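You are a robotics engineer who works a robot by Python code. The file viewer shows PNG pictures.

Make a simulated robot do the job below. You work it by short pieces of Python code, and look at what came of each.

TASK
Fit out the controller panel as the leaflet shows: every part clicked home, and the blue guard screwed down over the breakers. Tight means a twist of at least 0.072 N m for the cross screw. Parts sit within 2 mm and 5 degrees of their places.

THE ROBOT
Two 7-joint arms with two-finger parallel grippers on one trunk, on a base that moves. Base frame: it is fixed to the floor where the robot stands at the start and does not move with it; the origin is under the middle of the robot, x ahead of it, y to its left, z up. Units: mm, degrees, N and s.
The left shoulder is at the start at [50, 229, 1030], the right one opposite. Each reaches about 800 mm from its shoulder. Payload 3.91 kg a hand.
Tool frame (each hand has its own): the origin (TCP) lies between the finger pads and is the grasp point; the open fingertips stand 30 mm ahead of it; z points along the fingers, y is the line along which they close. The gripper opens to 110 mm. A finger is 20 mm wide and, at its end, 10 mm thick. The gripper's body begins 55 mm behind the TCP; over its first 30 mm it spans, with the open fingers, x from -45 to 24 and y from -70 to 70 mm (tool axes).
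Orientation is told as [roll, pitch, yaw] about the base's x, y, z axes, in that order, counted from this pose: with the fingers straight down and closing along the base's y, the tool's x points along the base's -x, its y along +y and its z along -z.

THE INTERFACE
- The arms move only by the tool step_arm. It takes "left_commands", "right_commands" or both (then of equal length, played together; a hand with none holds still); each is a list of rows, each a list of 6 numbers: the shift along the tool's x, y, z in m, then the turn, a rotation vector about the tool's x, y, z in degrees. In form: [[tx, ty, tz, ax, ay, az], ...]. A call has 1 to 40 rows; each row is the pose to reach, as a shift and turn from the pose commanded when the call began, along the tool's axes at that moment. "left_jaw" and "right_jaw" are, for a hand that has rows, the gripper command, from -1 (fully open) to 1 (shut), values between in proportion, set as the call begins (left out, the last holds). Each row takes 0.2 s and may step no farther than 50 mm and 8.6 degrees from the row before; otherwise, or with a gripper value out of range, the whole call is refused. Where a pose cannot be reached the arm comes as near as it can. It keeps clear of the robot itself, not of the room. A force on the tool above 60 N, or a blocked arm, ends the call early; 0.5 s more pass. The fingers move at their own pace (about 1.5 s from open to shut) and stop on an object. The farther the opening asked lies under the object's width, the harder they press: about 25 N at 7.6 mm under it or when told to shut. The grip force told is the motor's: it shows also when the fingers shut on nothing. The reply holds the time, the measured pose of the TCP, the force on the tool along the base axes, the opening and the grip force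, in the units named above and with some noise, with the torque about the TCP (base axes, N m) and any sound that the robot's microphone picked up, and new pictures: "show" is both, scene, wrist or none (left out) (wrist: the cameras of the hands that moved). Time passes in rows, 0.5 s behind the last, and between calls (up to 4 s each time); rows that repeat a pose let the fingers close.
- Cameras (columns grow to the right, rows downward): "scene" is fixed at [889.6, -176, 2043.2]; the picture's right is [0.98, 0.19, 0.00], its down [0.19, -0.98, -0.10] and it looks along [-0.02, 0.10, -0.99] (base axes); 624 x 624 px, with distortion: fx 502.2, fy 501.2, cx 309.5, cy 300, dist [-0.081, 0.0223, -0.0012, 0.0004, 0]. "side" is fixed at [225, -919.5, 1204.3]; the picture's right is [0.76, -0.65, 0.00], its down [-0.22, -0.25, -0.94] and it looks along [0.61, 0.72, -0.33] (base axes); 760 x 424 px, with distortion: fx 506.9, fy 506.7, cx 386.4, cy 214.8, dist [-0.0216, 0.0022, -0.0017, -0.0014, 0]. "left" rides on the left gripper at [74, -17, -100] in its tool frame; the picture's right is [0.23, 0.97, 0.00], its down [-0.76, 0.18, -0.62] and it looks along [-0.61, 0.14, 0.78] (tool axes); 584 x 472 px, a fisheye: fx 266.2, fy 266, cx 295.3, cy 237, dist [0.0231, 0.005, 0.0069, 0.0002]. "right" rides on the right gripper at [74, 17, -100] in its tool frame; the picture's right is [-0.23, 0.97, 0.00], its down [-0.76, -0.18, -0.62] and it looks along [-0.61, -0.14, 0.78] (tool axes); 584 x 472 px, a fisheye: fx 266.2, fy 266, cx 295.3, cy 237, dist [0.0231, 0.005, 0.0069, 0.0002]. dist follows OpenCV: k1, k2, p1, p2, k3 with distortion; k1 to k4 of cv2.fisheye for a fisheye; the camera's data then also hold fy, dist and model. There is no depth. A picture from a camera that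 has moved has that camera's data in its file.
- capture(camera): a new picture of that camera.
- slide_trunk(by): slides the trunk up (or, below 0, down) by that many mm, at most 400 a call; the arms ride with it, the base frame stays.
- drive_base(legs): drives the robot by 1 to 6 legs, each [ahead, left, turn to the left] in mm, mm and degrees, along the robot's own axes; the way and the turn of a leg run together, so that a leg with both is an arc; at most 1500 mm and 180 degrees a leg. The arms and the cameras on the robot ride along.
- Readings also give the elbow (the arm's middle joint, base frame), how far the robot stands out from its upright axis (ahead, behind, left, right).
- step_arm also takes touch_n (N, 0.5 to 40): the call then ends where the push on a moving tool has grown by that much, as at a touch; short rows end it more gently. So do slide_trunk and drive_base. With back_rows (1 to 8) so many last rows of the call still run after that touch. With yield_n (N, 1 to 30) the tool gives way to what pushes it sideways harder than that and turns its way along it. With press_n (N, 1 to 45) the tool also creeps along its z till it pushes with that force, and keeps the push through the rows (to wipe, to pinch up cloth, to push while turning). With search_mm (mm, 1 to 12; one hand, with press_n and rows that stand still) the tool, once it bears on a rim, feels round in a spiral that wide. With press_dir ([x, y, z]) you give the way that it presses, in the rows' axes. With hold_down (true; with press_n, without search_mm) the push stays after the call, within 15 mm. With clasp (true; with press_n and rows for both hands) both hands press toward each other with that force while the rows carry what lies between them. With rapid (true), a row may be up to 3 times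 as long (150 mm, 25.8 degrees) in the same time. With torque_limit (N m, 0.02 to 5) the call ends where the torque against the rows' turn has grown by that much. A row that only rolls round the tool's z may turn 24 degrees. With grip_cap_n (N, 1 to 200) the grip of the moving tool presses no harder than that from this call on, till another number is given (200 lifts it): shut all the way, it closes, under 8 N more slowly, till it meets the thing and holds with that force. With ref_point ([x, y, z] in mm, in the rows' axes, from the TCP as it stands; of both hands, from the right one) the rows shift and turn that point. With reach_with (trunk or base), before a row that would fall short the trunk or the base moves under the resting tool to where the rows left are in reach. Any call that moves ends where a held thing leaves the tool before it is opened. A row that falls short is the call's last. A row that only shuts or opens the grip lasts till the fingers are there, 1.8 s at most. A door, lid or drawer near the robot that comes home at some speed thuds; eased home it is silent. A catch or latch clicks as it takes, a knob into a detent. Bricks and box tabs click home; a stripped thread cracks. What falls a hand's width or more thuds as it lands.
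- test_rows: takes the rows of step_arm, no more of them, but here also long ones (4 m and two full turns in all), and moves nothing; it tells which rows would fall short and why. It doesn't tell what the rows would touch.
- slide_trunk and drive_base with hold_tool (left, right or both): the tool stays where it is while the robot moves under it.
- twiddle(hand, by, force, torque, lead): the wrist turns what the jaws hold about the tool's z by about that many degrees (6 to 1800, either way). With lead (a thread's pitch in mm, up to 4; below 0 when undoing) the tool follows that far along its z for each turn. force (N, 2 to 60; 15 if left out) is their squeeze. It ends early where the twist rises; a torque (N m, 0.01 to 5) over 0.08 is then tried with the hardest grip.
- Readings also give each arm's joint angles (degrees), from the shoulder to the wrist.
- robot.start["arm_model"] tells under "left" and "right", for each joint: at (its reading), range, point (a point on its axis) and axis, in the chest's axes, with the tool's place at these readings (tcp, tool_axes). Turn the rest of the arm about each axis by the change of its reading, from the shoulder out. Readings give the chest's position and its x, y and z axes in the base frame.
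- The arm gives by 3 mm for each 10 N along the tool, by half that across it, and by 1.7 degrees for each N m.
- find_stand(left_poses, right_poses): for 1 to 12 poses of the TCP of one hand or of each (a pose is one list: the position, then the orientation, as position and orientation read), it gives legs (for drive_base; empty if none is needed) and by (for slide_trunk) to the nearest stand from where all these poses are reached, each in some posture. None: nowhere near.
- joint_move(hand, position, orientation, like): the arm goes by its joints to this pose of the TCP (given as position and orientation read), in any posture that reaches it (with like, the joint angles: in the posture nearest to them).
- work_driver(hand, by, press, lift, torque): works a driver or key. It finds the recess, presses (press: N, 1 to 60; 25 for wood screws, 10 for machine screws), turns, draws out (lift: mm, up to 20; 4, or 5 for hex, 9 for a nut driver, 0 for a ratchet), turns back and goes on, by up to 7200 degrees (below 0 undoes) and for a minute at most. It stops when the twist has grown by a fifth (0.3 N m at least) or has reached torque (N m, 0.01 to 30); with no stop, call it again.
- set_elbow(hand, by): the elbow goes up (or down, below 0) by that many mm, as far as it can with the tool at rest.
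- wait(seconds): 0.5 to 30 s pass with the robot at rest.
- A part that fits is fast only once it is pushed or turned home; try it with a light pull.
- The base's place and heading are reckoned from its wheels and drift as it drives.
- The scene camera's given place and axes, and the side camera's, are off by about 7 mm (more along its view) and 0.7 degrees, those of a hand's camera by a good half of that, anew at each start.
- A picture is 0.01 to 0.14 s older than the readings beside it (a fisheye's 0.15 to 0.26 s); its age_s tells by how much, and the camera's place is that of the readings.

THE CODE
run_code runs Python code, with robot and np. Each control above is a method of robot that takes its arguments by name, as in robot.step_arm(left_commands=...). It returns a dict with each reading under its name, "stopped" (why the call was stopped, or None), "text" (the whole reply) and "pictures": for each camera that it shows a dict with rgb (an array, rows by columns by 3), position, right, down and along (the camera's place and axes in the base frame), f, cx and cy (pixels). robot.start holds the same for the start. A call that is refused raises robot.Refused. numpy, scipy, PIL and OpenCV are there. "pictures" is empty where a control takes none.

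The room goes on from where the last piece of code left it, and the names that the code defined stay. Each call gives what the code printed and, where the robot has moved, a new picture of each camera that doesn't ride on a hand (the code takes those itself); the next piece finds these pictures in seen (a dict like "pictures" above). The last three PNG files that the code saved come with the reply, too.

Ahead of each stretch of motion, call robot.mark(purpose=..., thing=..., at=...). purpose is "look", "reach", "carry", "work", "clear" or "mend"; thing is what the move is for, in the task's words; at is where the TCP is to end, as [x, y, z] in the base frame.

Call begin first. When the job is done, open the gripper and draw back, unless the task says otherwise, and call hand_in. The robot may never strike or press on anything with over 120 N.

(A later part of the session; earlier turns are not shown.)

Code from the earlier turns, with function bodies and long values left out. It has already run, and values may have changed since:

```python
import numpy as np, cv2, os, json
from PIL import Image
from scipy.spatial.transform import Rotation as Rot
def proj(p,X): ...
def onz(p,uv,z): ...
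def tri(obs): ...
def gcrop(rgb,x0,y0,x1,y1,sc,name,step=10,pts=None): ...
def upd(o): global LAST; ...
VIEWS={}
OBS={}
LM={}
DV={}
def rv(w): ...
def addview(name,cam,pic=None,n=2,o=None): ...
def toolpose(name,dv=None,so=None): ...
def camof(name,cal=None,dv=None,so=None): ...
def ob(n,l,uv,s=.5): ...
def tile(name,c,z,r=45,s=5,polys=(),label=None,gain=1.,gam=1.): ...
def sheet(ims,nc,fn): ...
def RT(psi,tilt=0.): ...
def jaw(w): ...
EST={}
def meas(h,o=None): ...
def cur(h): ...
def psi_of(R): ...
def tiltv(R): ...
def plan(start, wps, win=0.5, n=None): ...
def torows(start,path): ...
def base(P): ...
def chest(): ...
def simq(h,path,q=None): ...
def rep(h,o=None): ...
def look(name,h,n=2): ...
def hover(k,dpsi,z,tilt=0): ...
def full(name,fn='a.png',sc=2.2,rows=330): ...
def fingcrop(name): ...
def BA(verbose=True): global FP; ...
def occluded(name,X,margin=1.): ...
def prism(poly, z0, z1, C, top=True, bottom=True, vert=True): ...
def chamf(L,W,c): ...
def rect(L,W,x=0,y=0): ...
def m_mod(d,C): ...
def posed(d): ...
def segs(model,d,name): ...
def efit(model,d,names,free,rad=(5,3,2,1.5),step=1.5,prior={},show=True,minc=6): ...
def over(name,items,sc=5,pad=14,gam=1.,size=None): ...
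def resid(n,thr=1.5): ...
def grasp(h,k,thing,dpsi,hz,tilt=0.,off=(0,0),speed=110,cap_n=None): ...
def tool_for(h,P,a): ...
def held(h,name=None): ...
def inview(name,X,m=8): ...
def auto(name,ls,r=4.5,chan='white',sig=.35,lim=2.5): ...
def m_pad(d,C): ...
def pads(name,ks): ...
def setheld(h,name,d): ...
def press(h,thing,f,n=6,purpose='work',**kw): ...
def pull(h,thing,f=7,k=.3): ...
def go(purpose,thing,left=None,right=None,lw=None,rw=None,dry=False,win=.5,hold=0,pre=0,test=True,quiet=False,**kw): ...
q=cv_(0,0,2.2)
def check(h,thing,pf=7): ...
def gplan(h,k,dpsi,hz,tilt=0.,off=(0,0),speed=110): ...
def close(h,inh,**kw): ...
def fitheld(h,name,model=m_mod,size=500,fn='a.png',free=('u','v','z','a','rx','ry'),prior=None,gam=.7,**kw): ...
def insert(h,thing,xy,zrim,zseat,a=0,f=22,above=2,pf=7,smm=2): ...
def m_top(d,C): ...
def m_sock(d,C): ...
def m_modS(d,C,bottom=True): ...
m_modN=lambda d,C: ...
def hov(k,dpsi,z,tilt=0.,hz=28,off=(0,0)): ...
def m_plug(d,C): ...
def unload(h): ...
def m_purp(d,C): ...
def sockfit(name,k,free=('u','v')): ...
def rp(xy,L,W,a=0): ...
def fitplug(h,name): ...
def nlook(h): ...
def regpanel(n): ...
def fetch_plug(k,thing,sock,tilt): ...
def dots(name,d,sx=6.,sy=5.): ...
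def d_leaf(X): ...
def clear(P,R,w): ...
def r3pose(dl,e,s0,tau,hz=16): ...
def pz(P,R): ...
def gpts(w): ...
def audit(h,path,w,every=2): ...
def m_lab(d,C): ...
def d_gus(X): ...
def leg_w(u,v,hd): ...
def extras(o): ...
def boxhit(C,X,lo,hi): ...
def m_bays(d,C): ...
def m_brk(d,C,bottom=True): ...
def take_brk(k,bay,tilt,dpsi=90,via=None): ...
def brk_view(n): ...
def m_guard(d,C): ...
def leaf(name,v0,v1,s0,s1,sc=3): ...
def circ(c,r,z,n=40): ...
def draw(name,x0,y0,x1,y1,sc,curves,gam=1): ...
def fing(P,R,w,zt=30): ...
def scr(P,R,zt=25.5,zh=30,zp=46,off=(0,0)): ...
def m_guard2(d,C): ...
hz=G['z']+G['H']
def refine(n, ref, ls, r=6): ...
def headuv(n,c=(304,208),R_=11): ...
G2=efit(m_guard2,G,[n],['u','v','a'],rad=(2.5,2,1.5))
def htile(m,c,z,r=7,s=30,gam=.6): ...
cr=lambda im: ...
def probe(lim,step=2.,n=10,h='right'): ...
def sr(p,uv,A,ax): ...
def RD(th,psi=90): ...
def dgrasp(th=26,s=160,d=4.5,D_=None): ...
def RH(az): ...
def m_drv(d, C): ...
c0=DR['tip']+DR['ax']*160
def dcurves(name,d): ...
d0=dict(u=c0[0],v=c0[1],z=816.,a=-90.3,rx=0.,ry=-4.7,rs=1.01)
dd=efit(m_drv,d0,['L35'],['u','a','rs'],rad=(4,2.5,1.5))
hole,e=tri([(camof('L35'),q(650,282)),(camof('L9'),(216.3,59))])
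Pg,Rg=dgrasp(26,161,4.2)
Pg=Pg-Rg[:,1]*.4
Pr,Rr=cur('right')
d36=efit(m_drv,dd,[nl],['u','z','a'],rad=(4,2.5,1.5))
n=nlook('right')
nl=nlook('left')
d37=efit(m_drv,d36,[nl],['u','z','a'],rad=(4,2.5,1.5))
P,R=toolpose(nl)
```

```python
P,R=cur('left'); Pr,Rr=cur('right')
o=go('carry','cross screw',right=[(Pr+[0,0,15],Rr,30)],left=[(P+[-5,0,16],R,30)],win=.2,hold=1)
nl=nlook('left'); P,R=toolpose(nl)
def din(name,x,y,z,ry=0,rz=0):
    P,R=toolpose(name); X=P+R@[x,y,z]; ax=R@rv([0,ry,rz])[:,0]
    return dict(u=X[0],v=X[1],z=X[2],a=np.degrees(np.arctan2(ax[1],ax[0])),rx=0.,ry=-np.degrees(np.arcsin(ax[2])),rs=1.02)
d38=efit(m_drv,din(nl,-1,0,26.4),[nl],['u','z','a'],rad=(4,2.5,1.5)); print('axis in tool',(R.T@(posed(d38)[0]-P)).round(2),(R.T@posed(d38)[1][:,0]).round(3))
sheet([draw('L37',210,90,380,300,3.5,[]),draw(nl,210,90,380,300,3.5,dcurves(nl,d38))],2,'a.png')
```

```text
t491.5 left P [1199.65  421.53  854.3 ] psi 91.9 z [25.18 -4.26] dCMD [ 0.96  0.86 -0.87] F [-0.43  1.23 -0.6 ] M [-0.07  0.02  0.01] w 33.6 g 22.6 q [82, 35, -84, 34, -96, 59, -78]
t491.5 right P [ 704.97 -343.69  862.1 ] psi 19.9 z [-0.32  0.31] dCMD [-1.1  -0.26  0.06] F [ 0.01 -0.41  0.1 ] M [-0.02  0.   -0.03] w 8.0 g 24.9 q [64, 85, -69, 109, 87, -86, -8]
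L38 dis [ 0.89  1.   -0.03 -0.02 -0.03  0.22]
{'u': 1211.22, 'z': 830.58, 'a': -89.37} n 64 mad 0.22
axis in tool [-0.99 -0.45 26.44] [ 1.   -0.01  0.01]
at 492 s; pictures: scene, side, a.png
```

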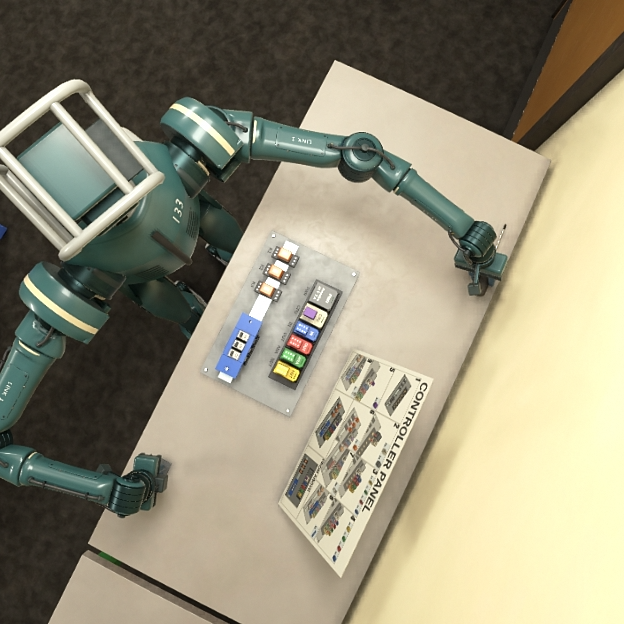

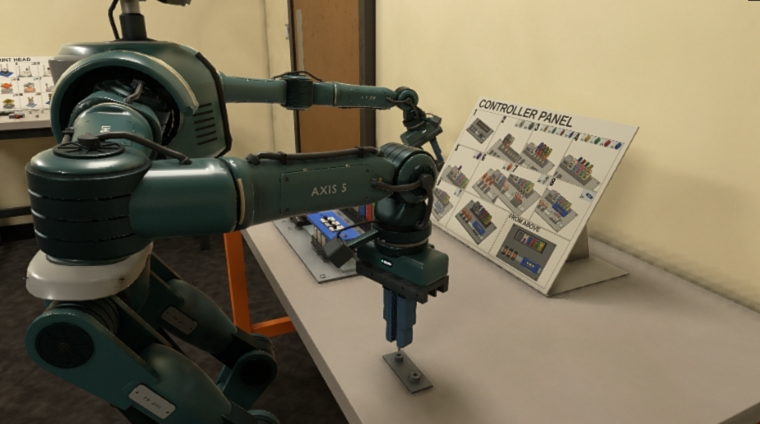

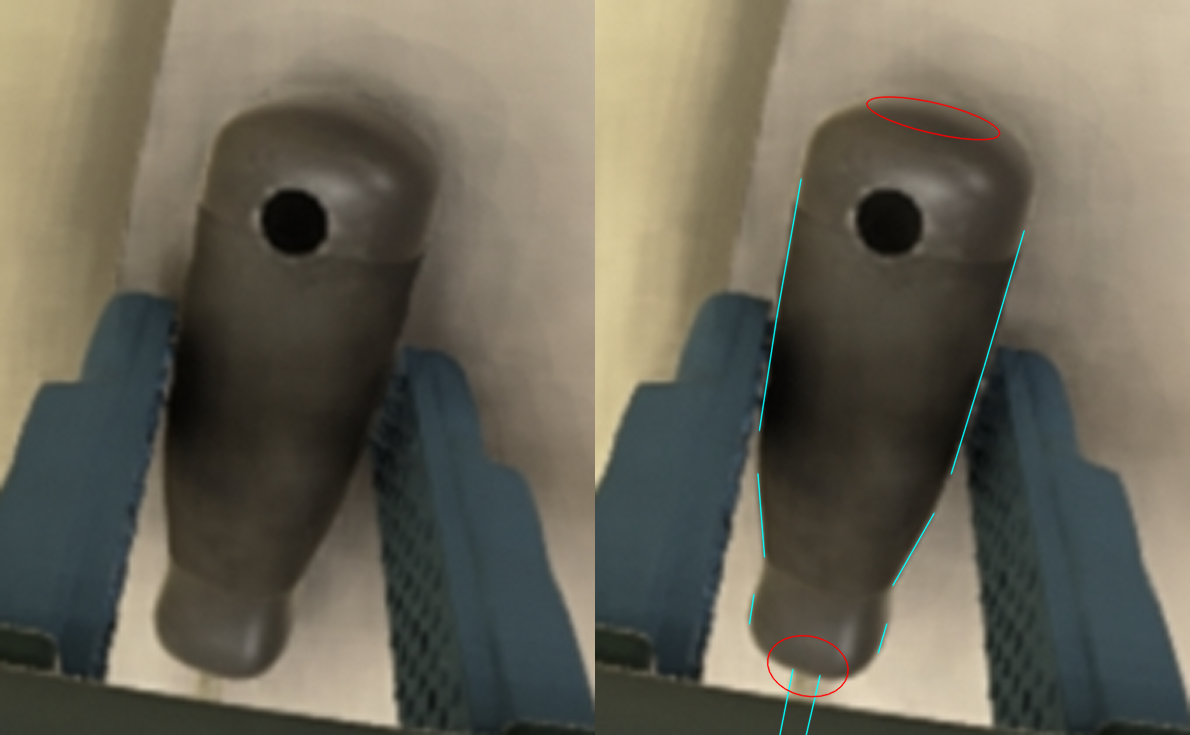

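```python
P,R=cur('right'); T=np.array([743.7,71.4,0])
o=go('carry','cross screw',right=[(P+[2,15,30],RT(24,0),120),(np.array([735,-110,935.]),RT(62,0),220),(T+[0,-10,930],RT(90,0),200),(T+[0,0,921],RT(90,0),50),(T+[0,0,911],RT(90,0),30)],hold=1)
n=nlook('right'); full(n,'a.png'); p=camof(n)
print(auto(n,['K3n0','K3n1','K3n2','K3f0','K3f1','K3f2','K2n0','K2n1','K2n2','K2f0','K2f1','K2f2'],r=3,lim=2.5),auto(n,['C','D'],lim=4))
P,R=toolpose(n); h1=np.array([743.4,71.4,hz])
cs=scr(P,R,zp=44.5)+[(circ(h1,3.1,hz),(0,255,255))]
sheet([draw(n,275,165,330,225,11,[],.7),draw(n,275,165,330,225,11,cs,.7)],2,'b.png')
```

```text
t495.2 right P [740.77  72.1  908.6 ] psi 90.2 z [-0.1 -0.4] dCMD [-2.93  0.7  -2.4 ] F [1.12 1.23 0.7 ] M [ 0.   -0.01  0.01] w 8.0 g 25.4 q [83, 20, -82, 119, 87, -98, -4]
R35 dis [-0.57 -0.27 -0.39 -0.16 -0.25 -0.4 ]
[('K2f1', [0.3, 0.6])] []
at 495 s; pictures: scene, side, a.png, b.png
```

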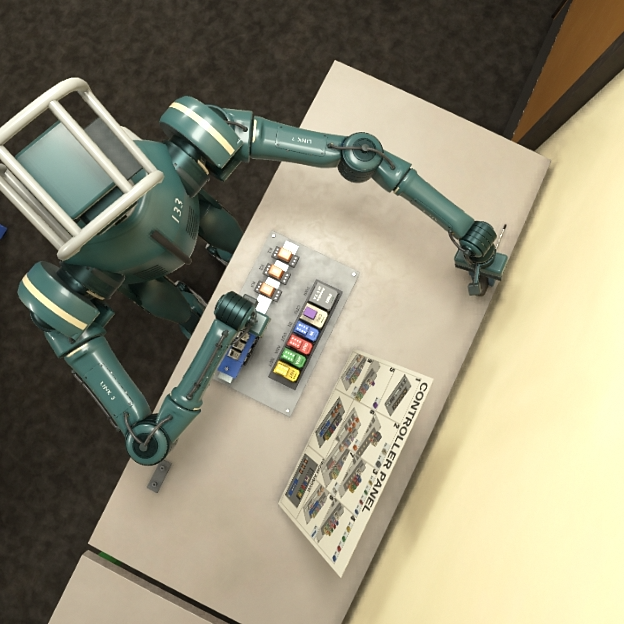

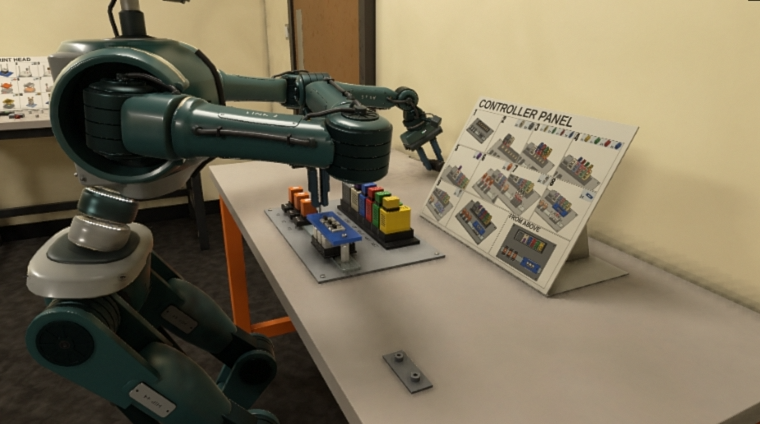

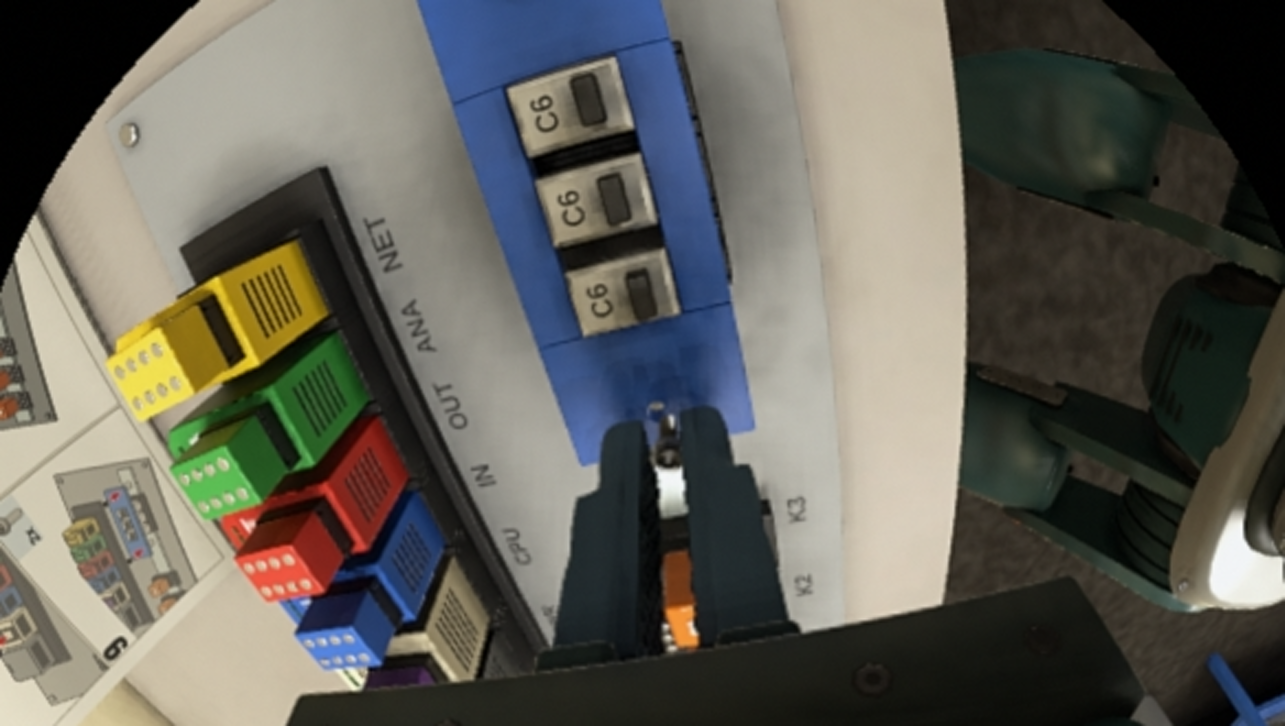

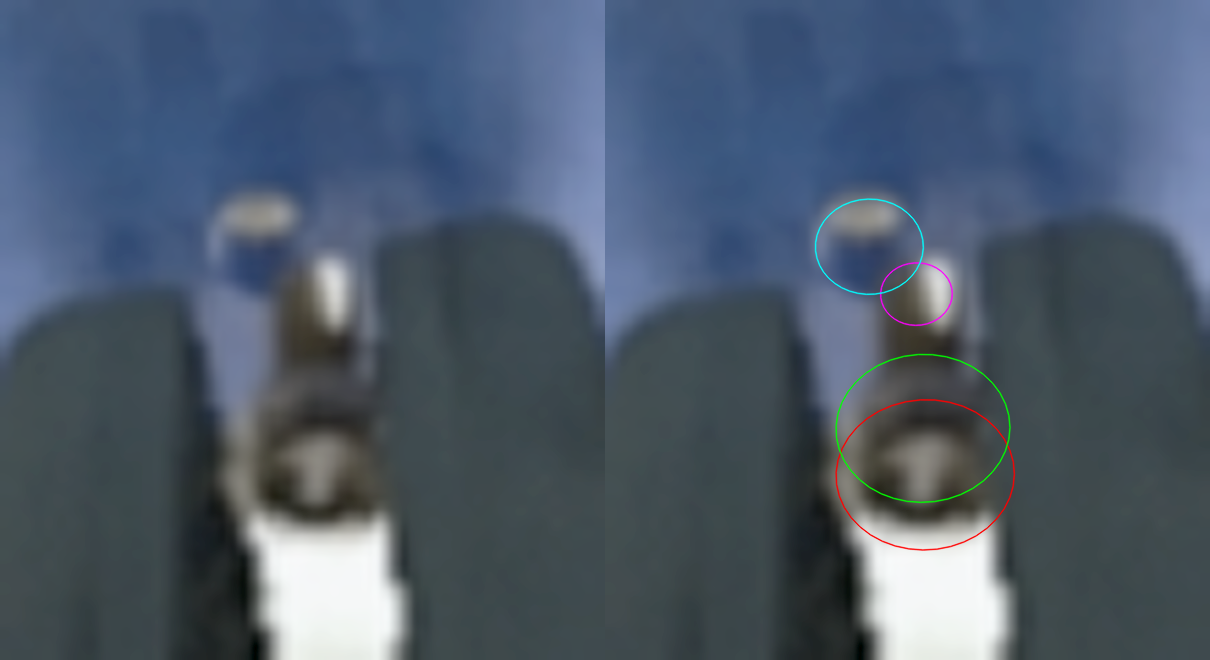

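```python
n='R35'; OBS.pop((n,'K2f1'),None); p=camof(n)
gcrop(p['rgb'],40,40,170,140,9,'a.png',pts=proj(p,[LM[l] for l in['D','bp1','bp2']]))
print(refine(n,'R25',['D'],7),refine(n,'L33',['bp1','bp2'],7))
G3=efit(m_guard2,G2,[n],['u','v','a'],rad=(3,2,1.5))
G4=efit(m_guard2,G2,['R31'],['u','v','a'],rad=(3,2,1.5))
P,R=toolpose(n); print(P.round(2),R[:,2].round(4))
hole=onz(p,[(298.1,186.6)],hz)[0]; print('hole',hole.round(2),'in tool',(R.T@(hole-P)).round(2))
print('hole from R31',onz(camof('R31'),[q(1053.5,488)],hz).round(2))
```

```text
{'D': [-0.15, 0.88]} {'bp1': [-1.17, 1.69], 'bp2': [0.02, 0.75]}
{'u': 744.35, 'v': 9.38, 'a': 90.79} n 150 mad 0.14
{'u': 744.35, 'v': 9.53, 'a': 90.91} n 222 mad 0.20
[740.9   72.39 908.79] [-0.   -0.01 -1.  ]
hole [743.59  71.12 858.56] in tool [ 0.81 -2.7  50.25]
hole from R31 [[743.09  71.29 858.56]]
at 495 s; pictures: a.png
```

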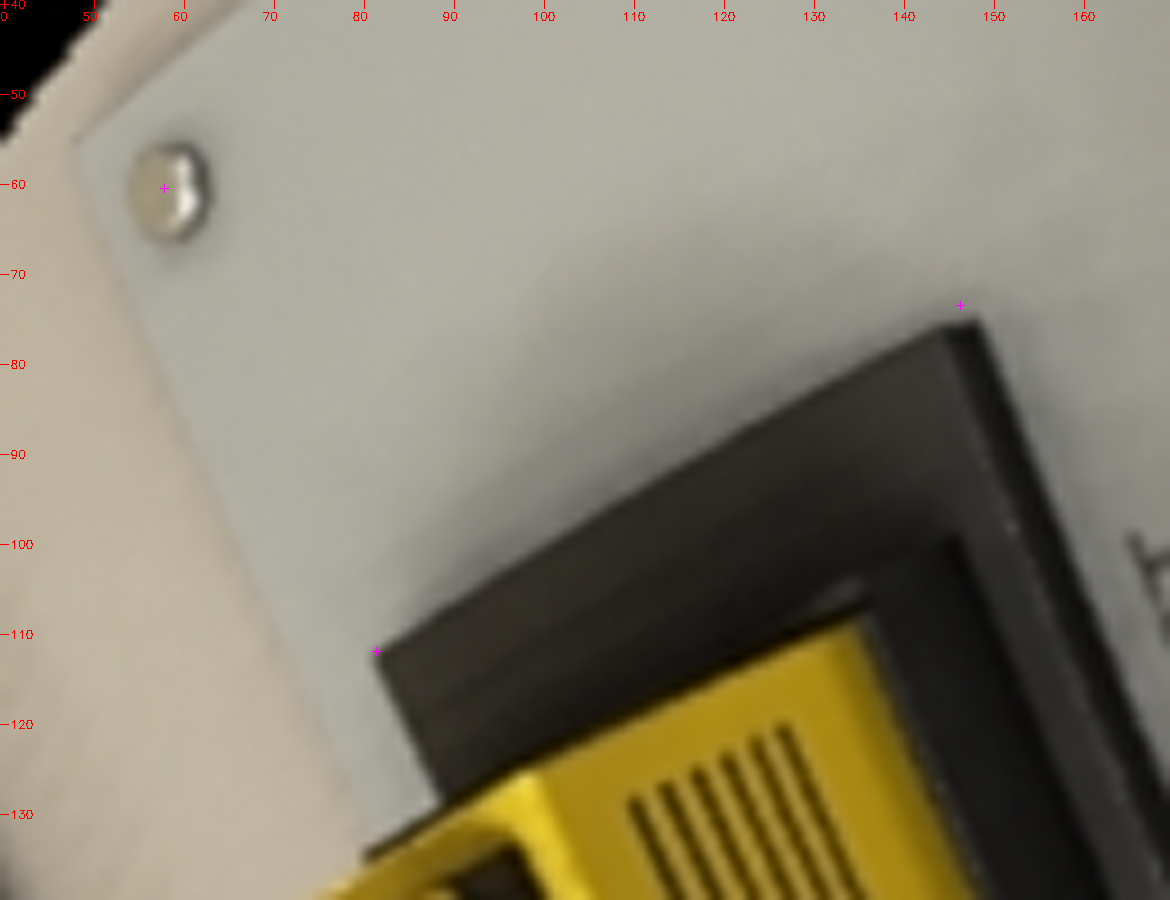

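```python
o=go('carry','cross screw',right=[(np.array([744.05,71.8,907.5]),RT(90,0),10),(np.array([744.05,71.8,905.7]),RT(90,0),8)],win=.2,hold=1)
n=nlook('right'); p=camof(n); P,R=toolpose(n); G5=efit(m_guard2,G3,[n],['u','v','a'],rad=(3,2,1.5))
hp=lambda g:np.r_[np.array([g['u'],g['v']])+62*np.array([np.cos(np.radians(g['a'])),np.sin(np.radians(g['a']))]),hz]
hole5=hole+hp(G5)-hp(G3); print(P.round(2),R[:,2].round(4),'hole',hole5.round(2),'in tool',(R.T@(hole5-P)).round(2))
cs=scr(P,R,zp=44.5,off=(.55,.15))+[(circ(hole5,3.1,hz),(0,255,255))]
sheet([draw(n,283,172,323,217,14,[],.7),draw(n,283,172,323,217,14,cs,.7)],2,'b.png')
```

```text
t496.3 right P [745.64  70.91 905.7 ] psi 90.0 z [0.2 0.1] dCMD [ 1.59 -0.89  0.  ] F [ 0.8   0.11 -0.2 ] M [-0.    0.01 -0.01] w 8.0 g 25.2 q [83, 20, -82, 119, 86, -98, -4]
R36 dis [-1.04 -0.09 -0.34 -0.03 -0.13 -0.19]
{'u': 745.6, 'v': 8.35, 'a': 90.67} n 148 mad 0.08
[745.68  71.43 905.87] [ 0.  0. -1.] hole [744.97  70.09 858.56] in tool [ 1.37  0.89 47.31]
at 496 s; pictures: scene, side, b.png
```

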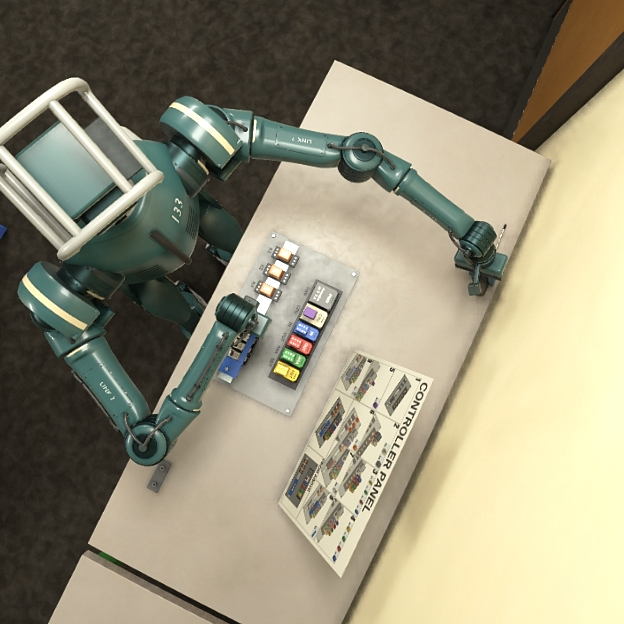

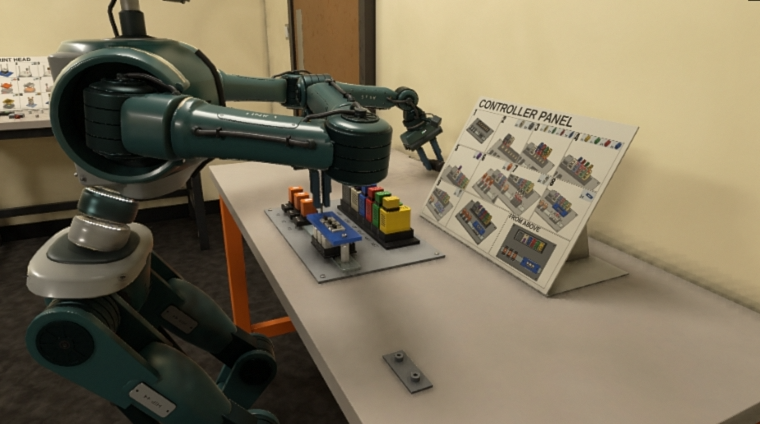

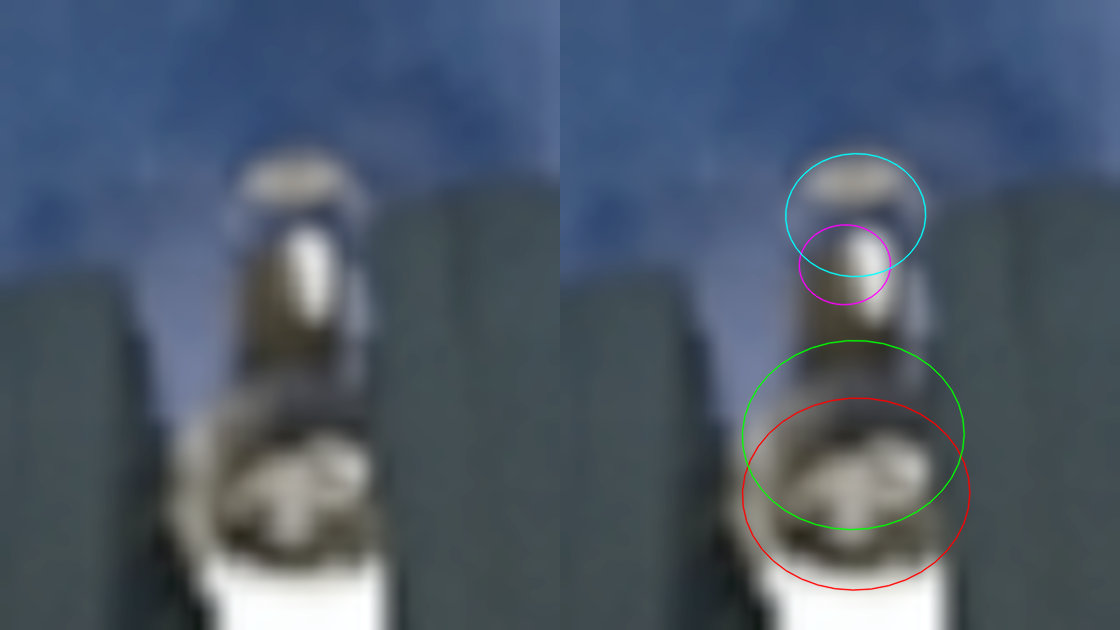

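```python
P,R=cur('right'); T=P+[-.4,-.65,0]
o=go('carry','cross screw',right=[(T+[0,0,-1],R,5),(np.r_[T[:2],888.5],R,10)],win=.2,touch_n=3)
n=nlook('right'); p=camof(n); P,R=toolpose(n); G6=efit(m_guard2,G5,[n],['u','v','a'],rad=(3,2,1.5))
hole6=hole+hp(G6)-hp(G3); print(P.round(2),R[:,2].round(4),'hole',hole6.round(2),'in tool',(R.T@(hole6-P)).round(2))
cs=scr(P,R,zp=44.5,off=(.55,.15))+[(circ(hole6,3.1,hz),(0,255,255))]
sheet([draw(n,283,172,323,217,14,[],.7),draw(n,283,172,323,217,14,cs,.7)],2,'b.png')
```

```text
t499.0 right P [744.35  71.08 891.9 ] psi 90.0 z [0.1 0.2] dCMD [-0.93  0.31  3.4 ] F [0.35 1.02 0.2 ] M [ 0.01 -0.04  0.03] w 8.0 g 25.3 q [81, 20, -84, 119, 84, -97, -5]
  >> {'stopped': "stopped in row 11 (right hand): the force on the tool changed by as much as was asked; the commanded pose now lies on the row's line, as far along as the tool got"}
R37 dis [-1.14 -0.18  1.47 -0.13  0.01 -0.21]
{'u': 744.8, 'v': 9.31, 'a': 90.75} n 152 mad 0.17
[744.44  71.66 891.17] [ 0.  0. -1.] hole [744.09  71.05 858.56] in tool [ 0.72  0.44 32.61]
at 499 s; pictures: scene, side, b.png
```

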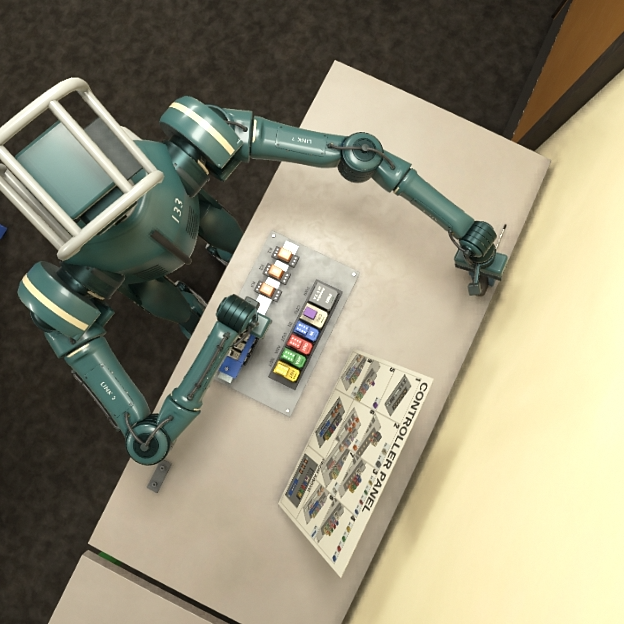

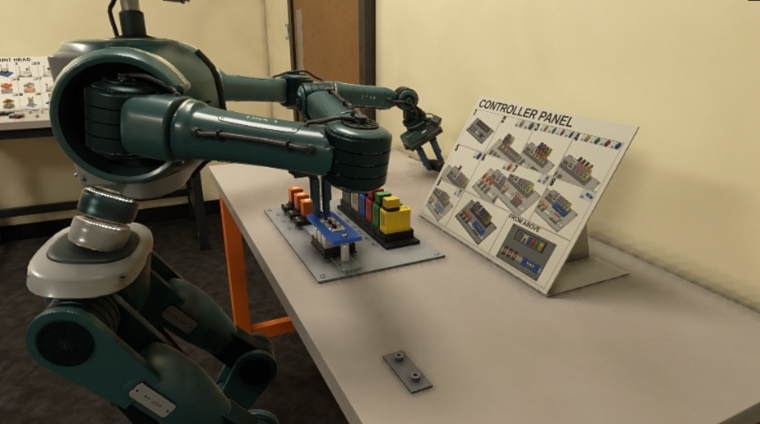

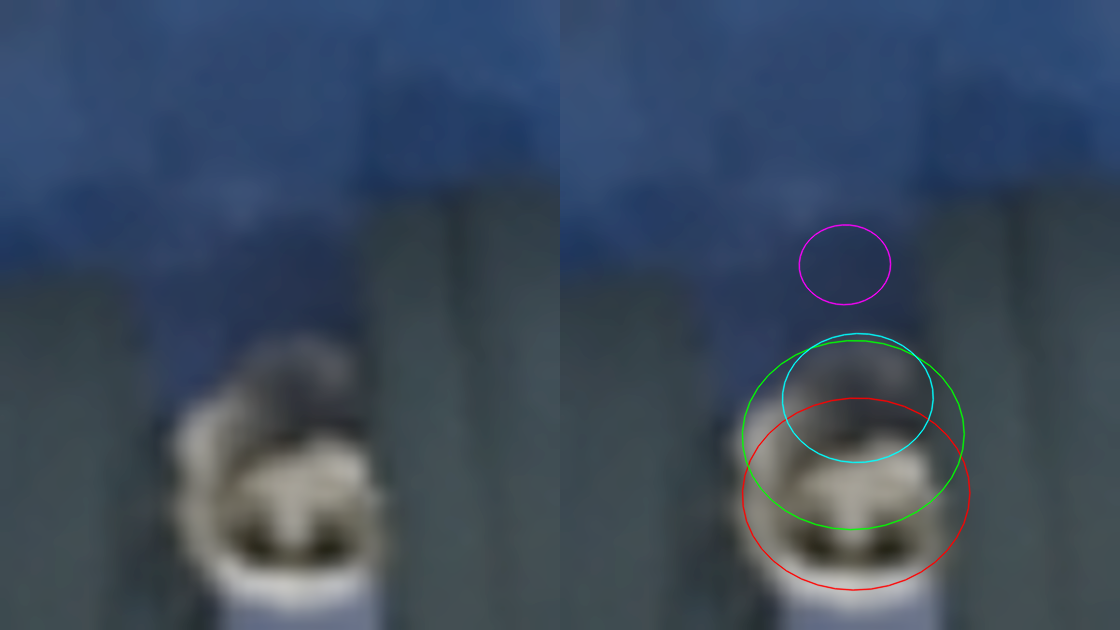

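```python
P,R=cur('right')
robot.mark(purpose='work',thing='cross screw',at=base(P-[0,0,1.5]))
o=upd(robot.twiddle(hand='right',by=1800,force=15,torque=.06,lead=.28)); EST['right']=None; rep('right',o); rep('left',o); extras(o)
n=nlook('right'); full(n,'a.png'); P,R=toolpose(n); print(P.round(2))
G7=efit(m_guard2,G6,[n],['u','v','a'],rad=(3,2,1.5))
Image.fromarray(draw(n,283,180,323,225,14,scr(P,R)[:2],.7)).save('b.png')
```

```text
t538.4 right P [744.86  71.12 889.1 ] psi 72.8 z [0.18 0.26] dCMD [-0.43  0.34  0.6 ] F [ 0.46 -0.19 -0.1 ] M [-0.    0.01 -0.03] w 15.0 g 0.1 q [74, 19, -77, 119, 80, -104, 12]
t538.4 left P [1199.91  421.7   854.  ] psi 91.9 z [25.18 -4.26] dCMD [ 1.23  1.03 -1.17] F [-0.16  0.58 -1.  ] M [-0.05 -0.01 -0.01] w 33.6 g 22.9 q [82, 35, -84, 34, -96, 58, -78]
  >> {'stopped': 'the twist at the wrist rose to the torque asked for', 'fingers rolled': 552.0, 'strokes': 6}
R38 dis [-0.43 -0.01 -0.23 -0.01 -0.07 -0.15]
[744.92  71.32 889.22]
{'u': 744.8, 'v': 8.88, 'a': 90.85} n 178 mad 0.26
at 538 s; pictures: scene, side, a.png, b.png
```

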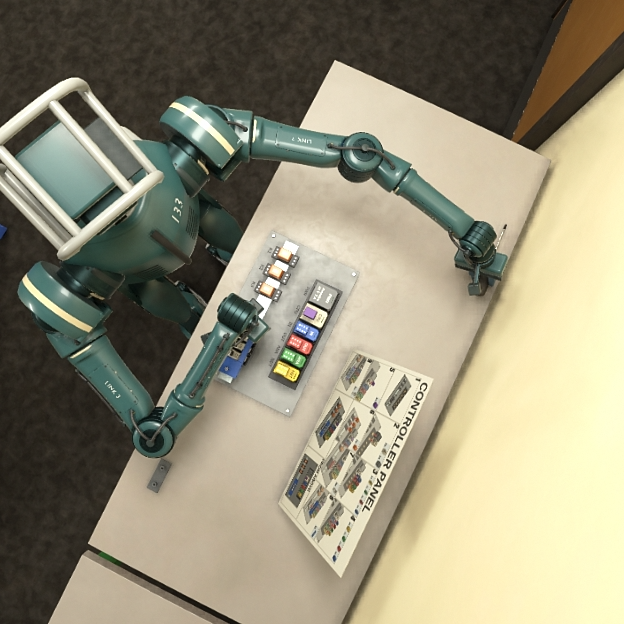

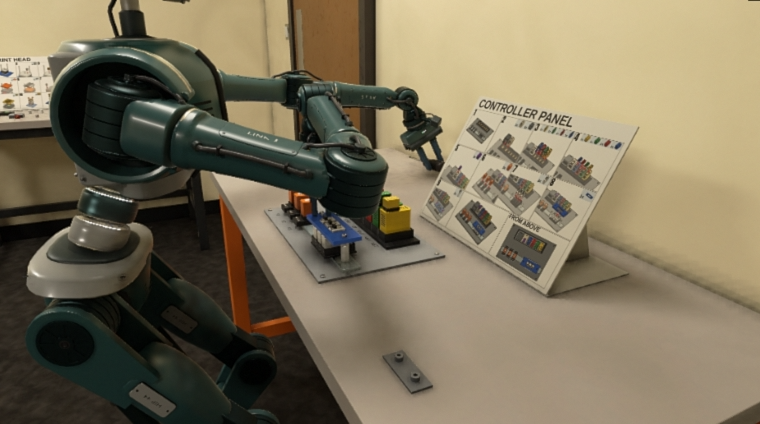

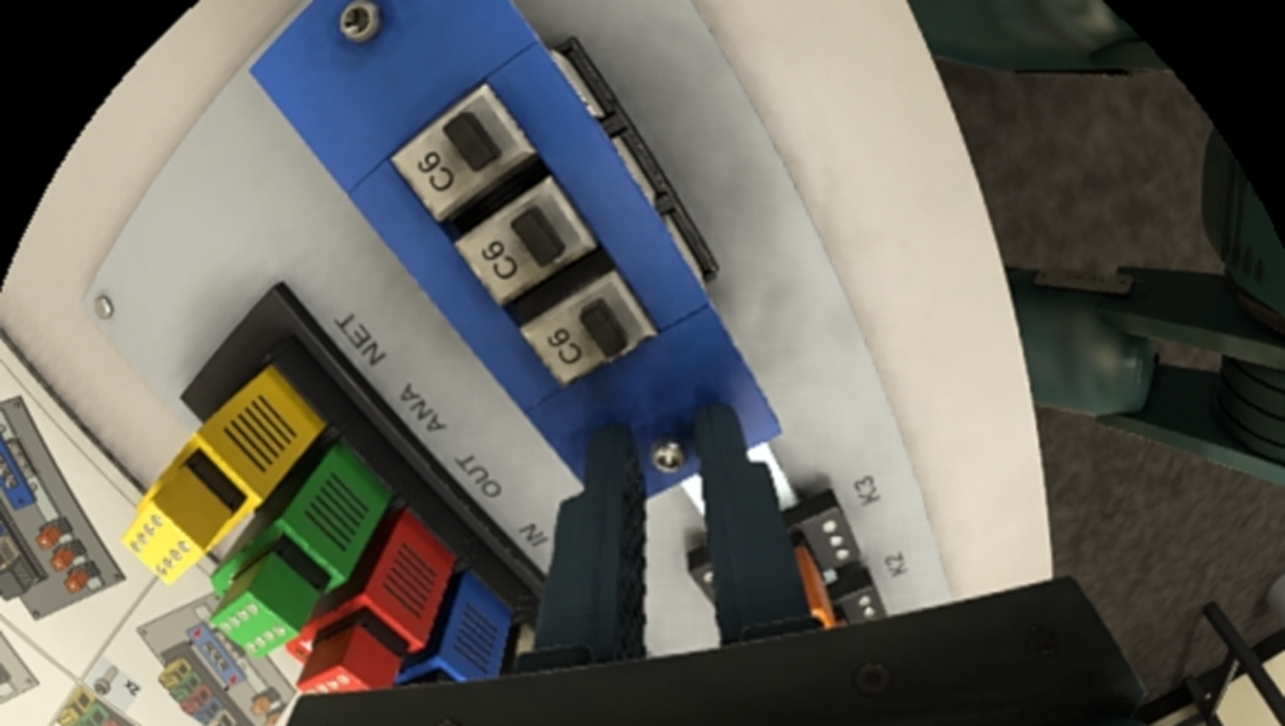

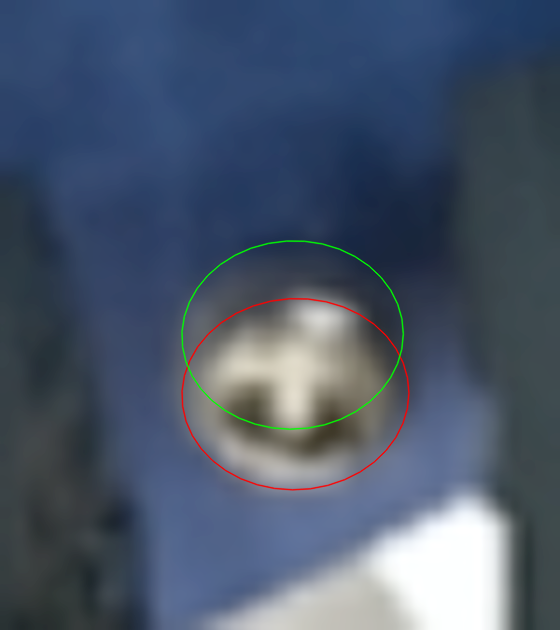

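```python
nl=nlook('left'); P,R=toolpose(nl); d39=efit(m_drv,din(nl,-1,0,26.4),[nl],['u','z','a'],rad=(4,2.5,1.5)); print('axis in tool',(R.T@(posed(d39)[0]-P)).round(2),(R.T@posed(d39)[1][:,0]).round(3))
H=np.array([805,220,1040.]); RL=RH(-90); PL=H-RL@[0,-.45,26.4]
def slerp(Ra,Rb,t): return Rot.from_rotvec(t*Rot.from_matrix(Rb@Ra.T).as_rotvec()).as_matrix()@Ra
P0,R0=cur('left')
LW=[(P0+[-45,0,65],slerp(R0,RL,.06),150),(np.array([930,335,1045.]),slerp(R0,RL,.8),190),(PL,RL,140)]
P,R=cur('right')
RW=[(P+[0,0,25],R,80),(np.array([755,95,1060.]),RT(35,0),150),(np.array([785,165,1135.]),RT(8,0),130),(np.array([H[0],H[1],1133.]),RT(0,0),70)]
pa=go(None,None,left=LW,right=RW,dry=True)
for (Pl,Rl),(Pr,Rr) in list(zip(pa['left'],pa['right']))[::2]: print('tip',(Pl+Rl@[-161,0,26]).round(0),'butt',(Pl+Rl@[43,0,26]).round(0),'right',Pr.round(0))
s=simq('left',pa['left']); print([x[2].round(0).tolist() for x in s[::4]],[x[0].round(0).tolist() for x in s[::6]])
```

```text
L39 dis [ 0.91  0.95 -0.11 -0.02 -0.04  0.22]
{'u': 1211.55, 'z': 830.23, 'a': -89.54} n 63 mad 0.22
axis in tool [-1.   -0.46 26.55] [ 1.   -0.01  0.01]
19 rows; every row is in reach
left q end [  56.   88.  -67.  131.    3.   35. -103.] elbow [ 619.  670. 1082.] err 0.0008
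right q end [ 112.  -14.  -69.   67.  105. -111.   75.] elbow [ 716.  -44. 1209.] err 0.0005
tip [1208.  579.  821.] butt [1207.  376.  839.] right [745.  71. 892.]
tip [1184.  577.  850.] butt [1181.  375.  878.] right [746.  73. 917.]
tip [1144.  556.  863.] butt [1134.  361.  925.] right [748.  80. 966.]
tip [1092.  509.  858.] butt [1075.  339.  969.] right [ 752.   88. 1019.]
tip [1036.  454.  860.] butt [1018.  320. 1013.] right [ 759.  104. 1066.]
tip [976. 393. 872.] butt [ 961.  305. 1055.] right [ 772.  134. 1101.]
tip [920. 336. 881.] butt [ 910.  285. 1079.] right [ 784.  163. 1129.]
tip [871. 287. 879.] butt [ 865.  258. 1081.] right [ 794.  189. 1134.]
tip [824. 240. 879.] butt [ 822.  231. 1083.] right [ 802.  211. 1133.]
tip [805. 220. 879.] butt [ 805.  220. 1083.] right [ 805.  220. 1133.]
[[816.0, 481.0, 1055.0], [770.0, 566.0, 1077.0], [702.0, 629.0, 1071.0], [641.0, 662.0, 1077.0], [619.0, 670.0, 1083.0]] [[82.0, 36.0, -84.0, 36.0, -96.0, 59.0, -77.0], [82.0, 63.0, -73.0, 77.0, -73.0, 67.0, -67.0], [65.0, 84.0, -63.0, 108.0, -22.0, 53.0, -79.0], [56.0, 88.0, -67.0, 131.0, 3.0, 35.0, -103.0]]
at 538 s; pictures: scene, side
```

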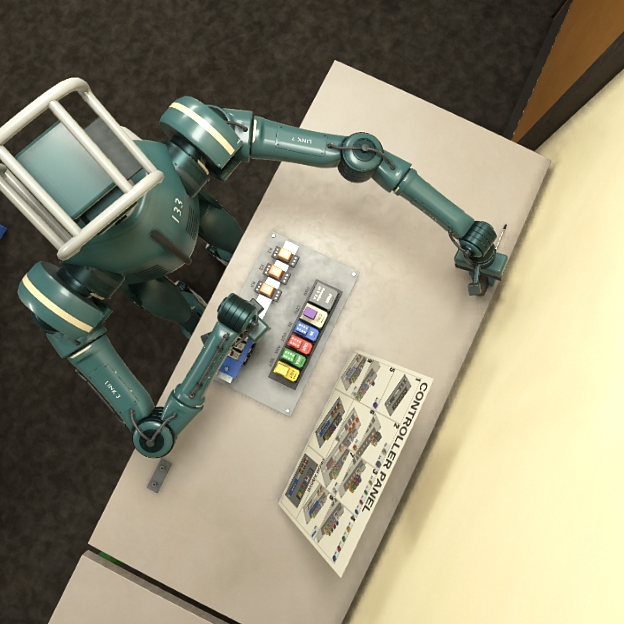

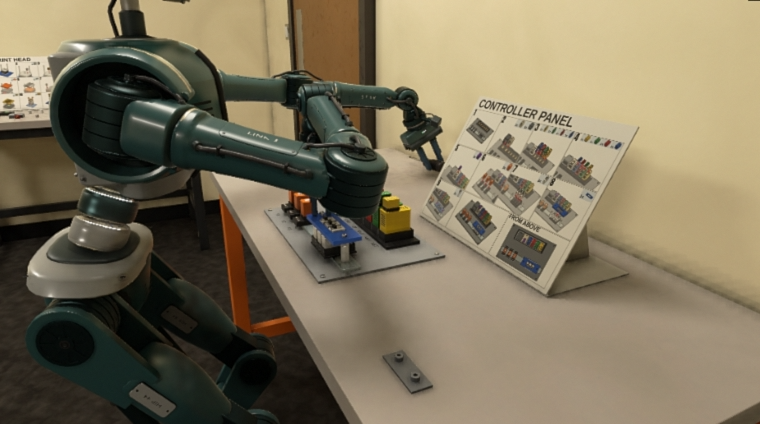

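```python
LW=[(P0+[-45,0,65],slerp(R0,RL,.06),150),(np.array([900,385,1050.]),slerp(R0,RL,.8),190),(PL+[5,70,8],slerp(R0,RL,.98),160),(PL,RL,110)]
o=go('carry','screwdriver',left=LW,right=RW,rw=48,hold=1)
n=nlook('right'); nl=nlook('left'); full(n,'a.png'); full(nl,'b.png')
P,R=toolpose(nl); d40=din(nl,-1,-.45,26.5); print(posed(d40)[0].round(1),posed(d40)[1][:,0].round(4))
```

```text
t542.7 left P [ 804.1   245.93 1040.5 ] psi 89.6 z [ -0.4  -57.29] dCMD [-0.45 -0.47  0.5 ] F [ 0.01  0.73 -0.4 ] M [ 0.04 -0.01  0.  ] w 33.6 g 22.5 q [63, 88, -74, 131, 3, 36, -103]
t542.7 right P [ 803.69  221.4  1133.8 ] psi 0.1 z [-0.1 -0.3] dCMD [-1.31  1.4   0.8 ] F [-0.19 -0.05  0.6 ] M [-0.02 -0.01 -0.01] w 48.2 g 0.1 q [120, -12, -80, 67, 116, -104, 73]
R39 dis [-0.36  0.84  0.1   0.1  -0.03 -0.22]
L40 dis [-0.53 -1.05  0.4  -0.07 -0.03  0.13]
[ 804.9  219.2 1039.2] [-0. -0.  1.]
at 543 s; pictures: scene, side, a.png, b.png
```

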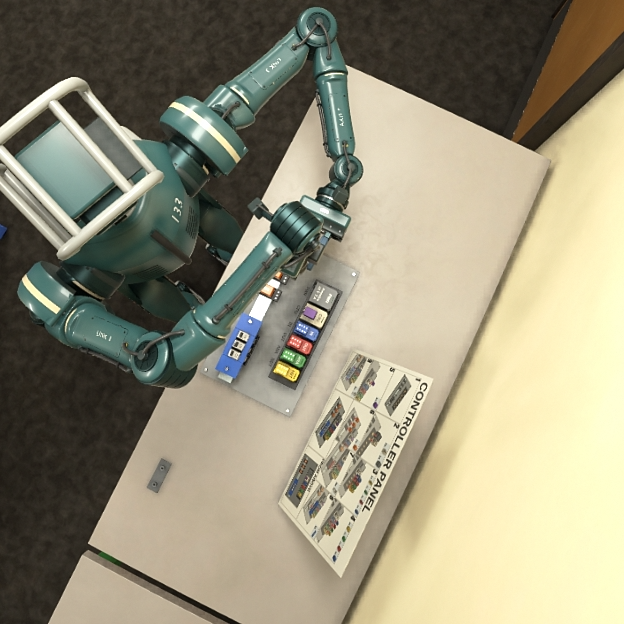

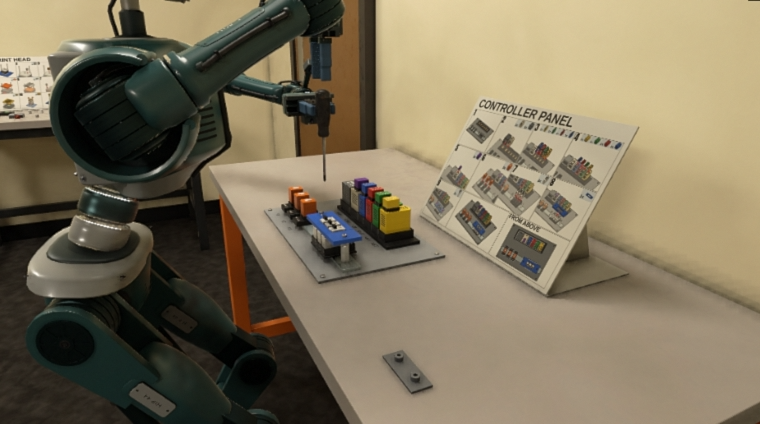

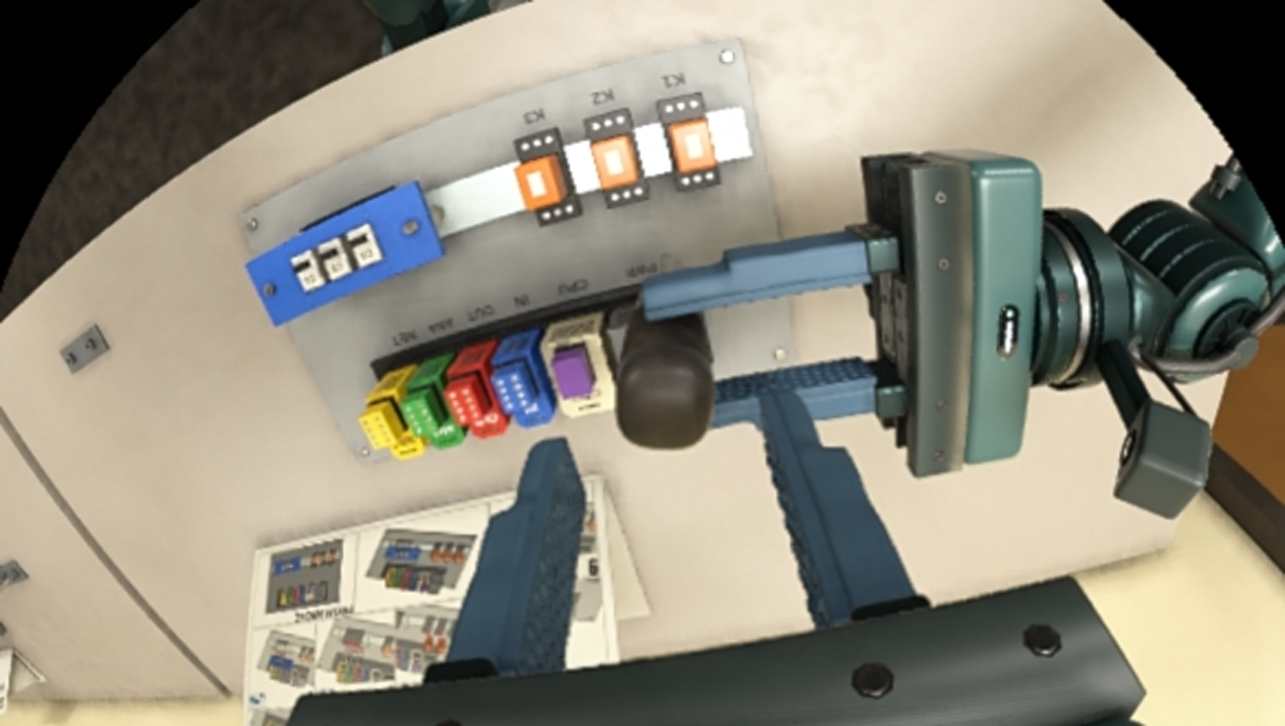

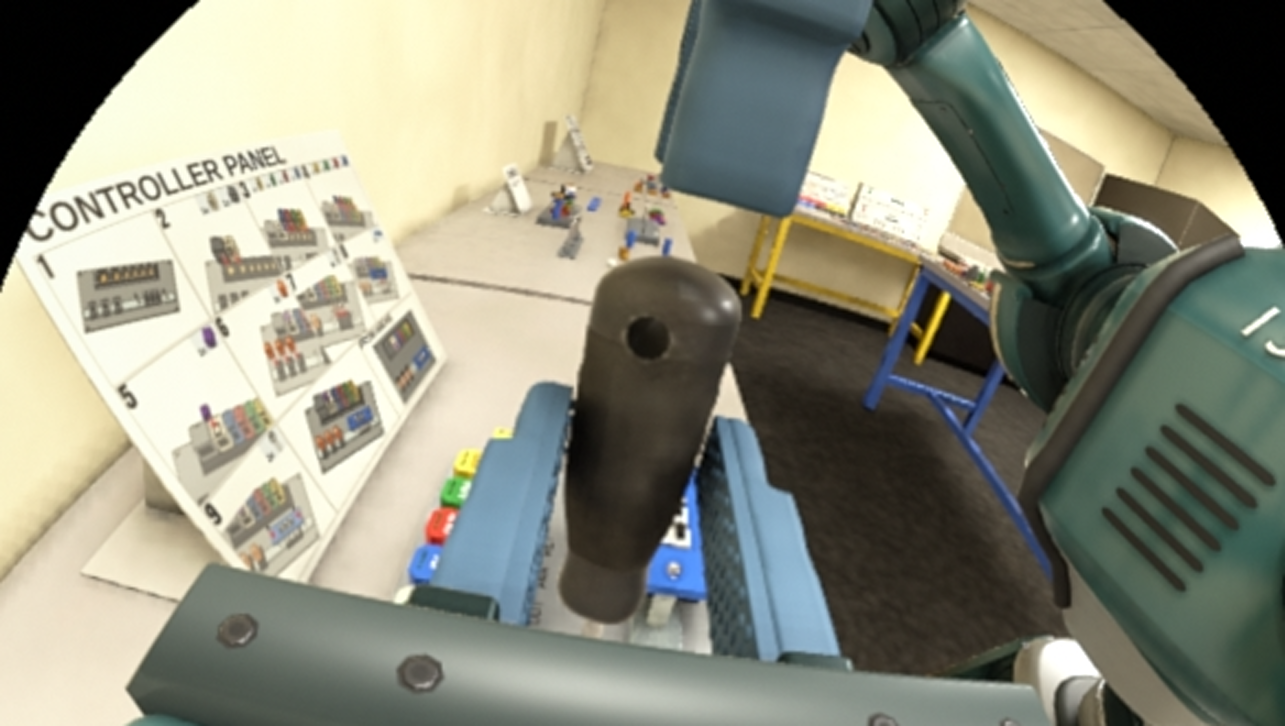

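```python
PERM=np.array([[0,1,0],[0,0,1],[1,0,0.]])   # old (x=axis) -> new (z=axis)
def m_drvV(d,C): return [(PERM@a,PERM@b) for a,b in m_drv(d,PERM.T@C)]
def m_hand(d,C): return [s for s in m_drvV(d,C) if s[0][2]>d.get('smin',-99)]
def vcurves(name,d):
    P,R=posed(d); C=R.T@(camof(name)['position']-P); cs=[(np.array([P+R@a,P+R@b]),(0,255,255)) for a,b in m_drvV(d,C)]
    for s,r in((202,9),(194,15.6),(97,8),(0,.7),(13,2.75)): cs.append((np.array([P+R@x for x in circ((0,0),r,s-160)]),(255,0,0)))
    return cs
def fbox(name):
    P,R=toolpose(name); w=VIEWS[name]['w']/2+.5; out=[]
    for s in(-1,1):
        for z in(30,8): out.append((np.array([P+R@np.array([x,s*y,z]) for x,y in[(-10,w),(10,w),(10,w+10),(-10,w+10),(-10,w)]]),(255,0,255)))
    return out
print(auto('R39',['A','B','K1n0','K1n1','K1n2','K2n0','K2n1','K2n2','K3n0','K3n1','K3n2','K1f0','K1f1','K1f2','K2f0','K2f1','K2f2','K3f0','K3f1','K3f2'],r=3.5,lim=3)); BA(False); print(resid('R39',.7),DV['R39'].round(2))
X=posed(d40)[0]; dv=dict(u=X[0],v=X[1],z=X[2],a=0.,rx=0.,ry=0.,rs=1.02,smin=-12)
dR=efit(m_hand,dv,['R39'],['v'],rad=(4,2.5,1.5)); dv['smin']=-60
dL=efit(m_hand,dv,['L40'],['u','v','ry'],rad=(3,2,1.5))
print('right',toolpose('R39')[0].round(2),toolpose('R39')[1][:,2].round(4),'left',toolpose('L40')[0].round(2))
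sheet([draw('R39',260,95,400,225,5,vcurves('R39',dR)+fbox('L40')),draw('L40',240,0,400,130,5,vcurves('L40',dL)+fbox('R39'))],2,'a.png')
VIEWS.pop('SD1',None); addview('SD1','side',n=8); Image.fromarray(draw('SD1',300,50,350,195,7,vcurves('SD1',dR)+fbox('R39'),.7)).save('b.png')
```

```text
[('A', [0.8, 1.5]), ('B', [-1.5, -0.1]), ('K1n0', [0.9, 1.0]), ('K1n1', [0.5, 0.6]), ('K1n2', [0.7, 1.1]), ('K2n0', [0.4, 1.0]), ('K2n1', [0.4, 0.9]), ('K2n2', [0.6, 1.0]), ('K3n0', [0.5, 1.0]), ('K3n1', [0.4, 1.1]), ('K3n2', [0.3, 0.9]), ('K1f0', [0.2, 1.0]), ('K1f1', [0.4, 0.6]), ('K1f2', [0.5, 0.9]), ('K2f0', [0.4, 0.7]), ('K2f1', [0.5, 0.9]), ('K2f2', [0.3, 0.9]), ('K3f0', [0.2, 1.0]), ('K3f1', [0.2, 0.7]), ('K3f2', [0.2, 0.9])]
{'B': [0.4, 0.6]} [-0.23 -0.41  0.31 -0.03  0.01  0.03]
{'v': 220.46} n 10 mad 0.39
{'u': 804.81, 'v': 218.84, 'ry': 0.42} n 63 mad 0.20
right [ 803.55  221.26 1134.06] [-0.   -0.01 -1.  ] left [ 804.52  245.58 1040.24]
at 543 s; pictures: a.png, b.png
```

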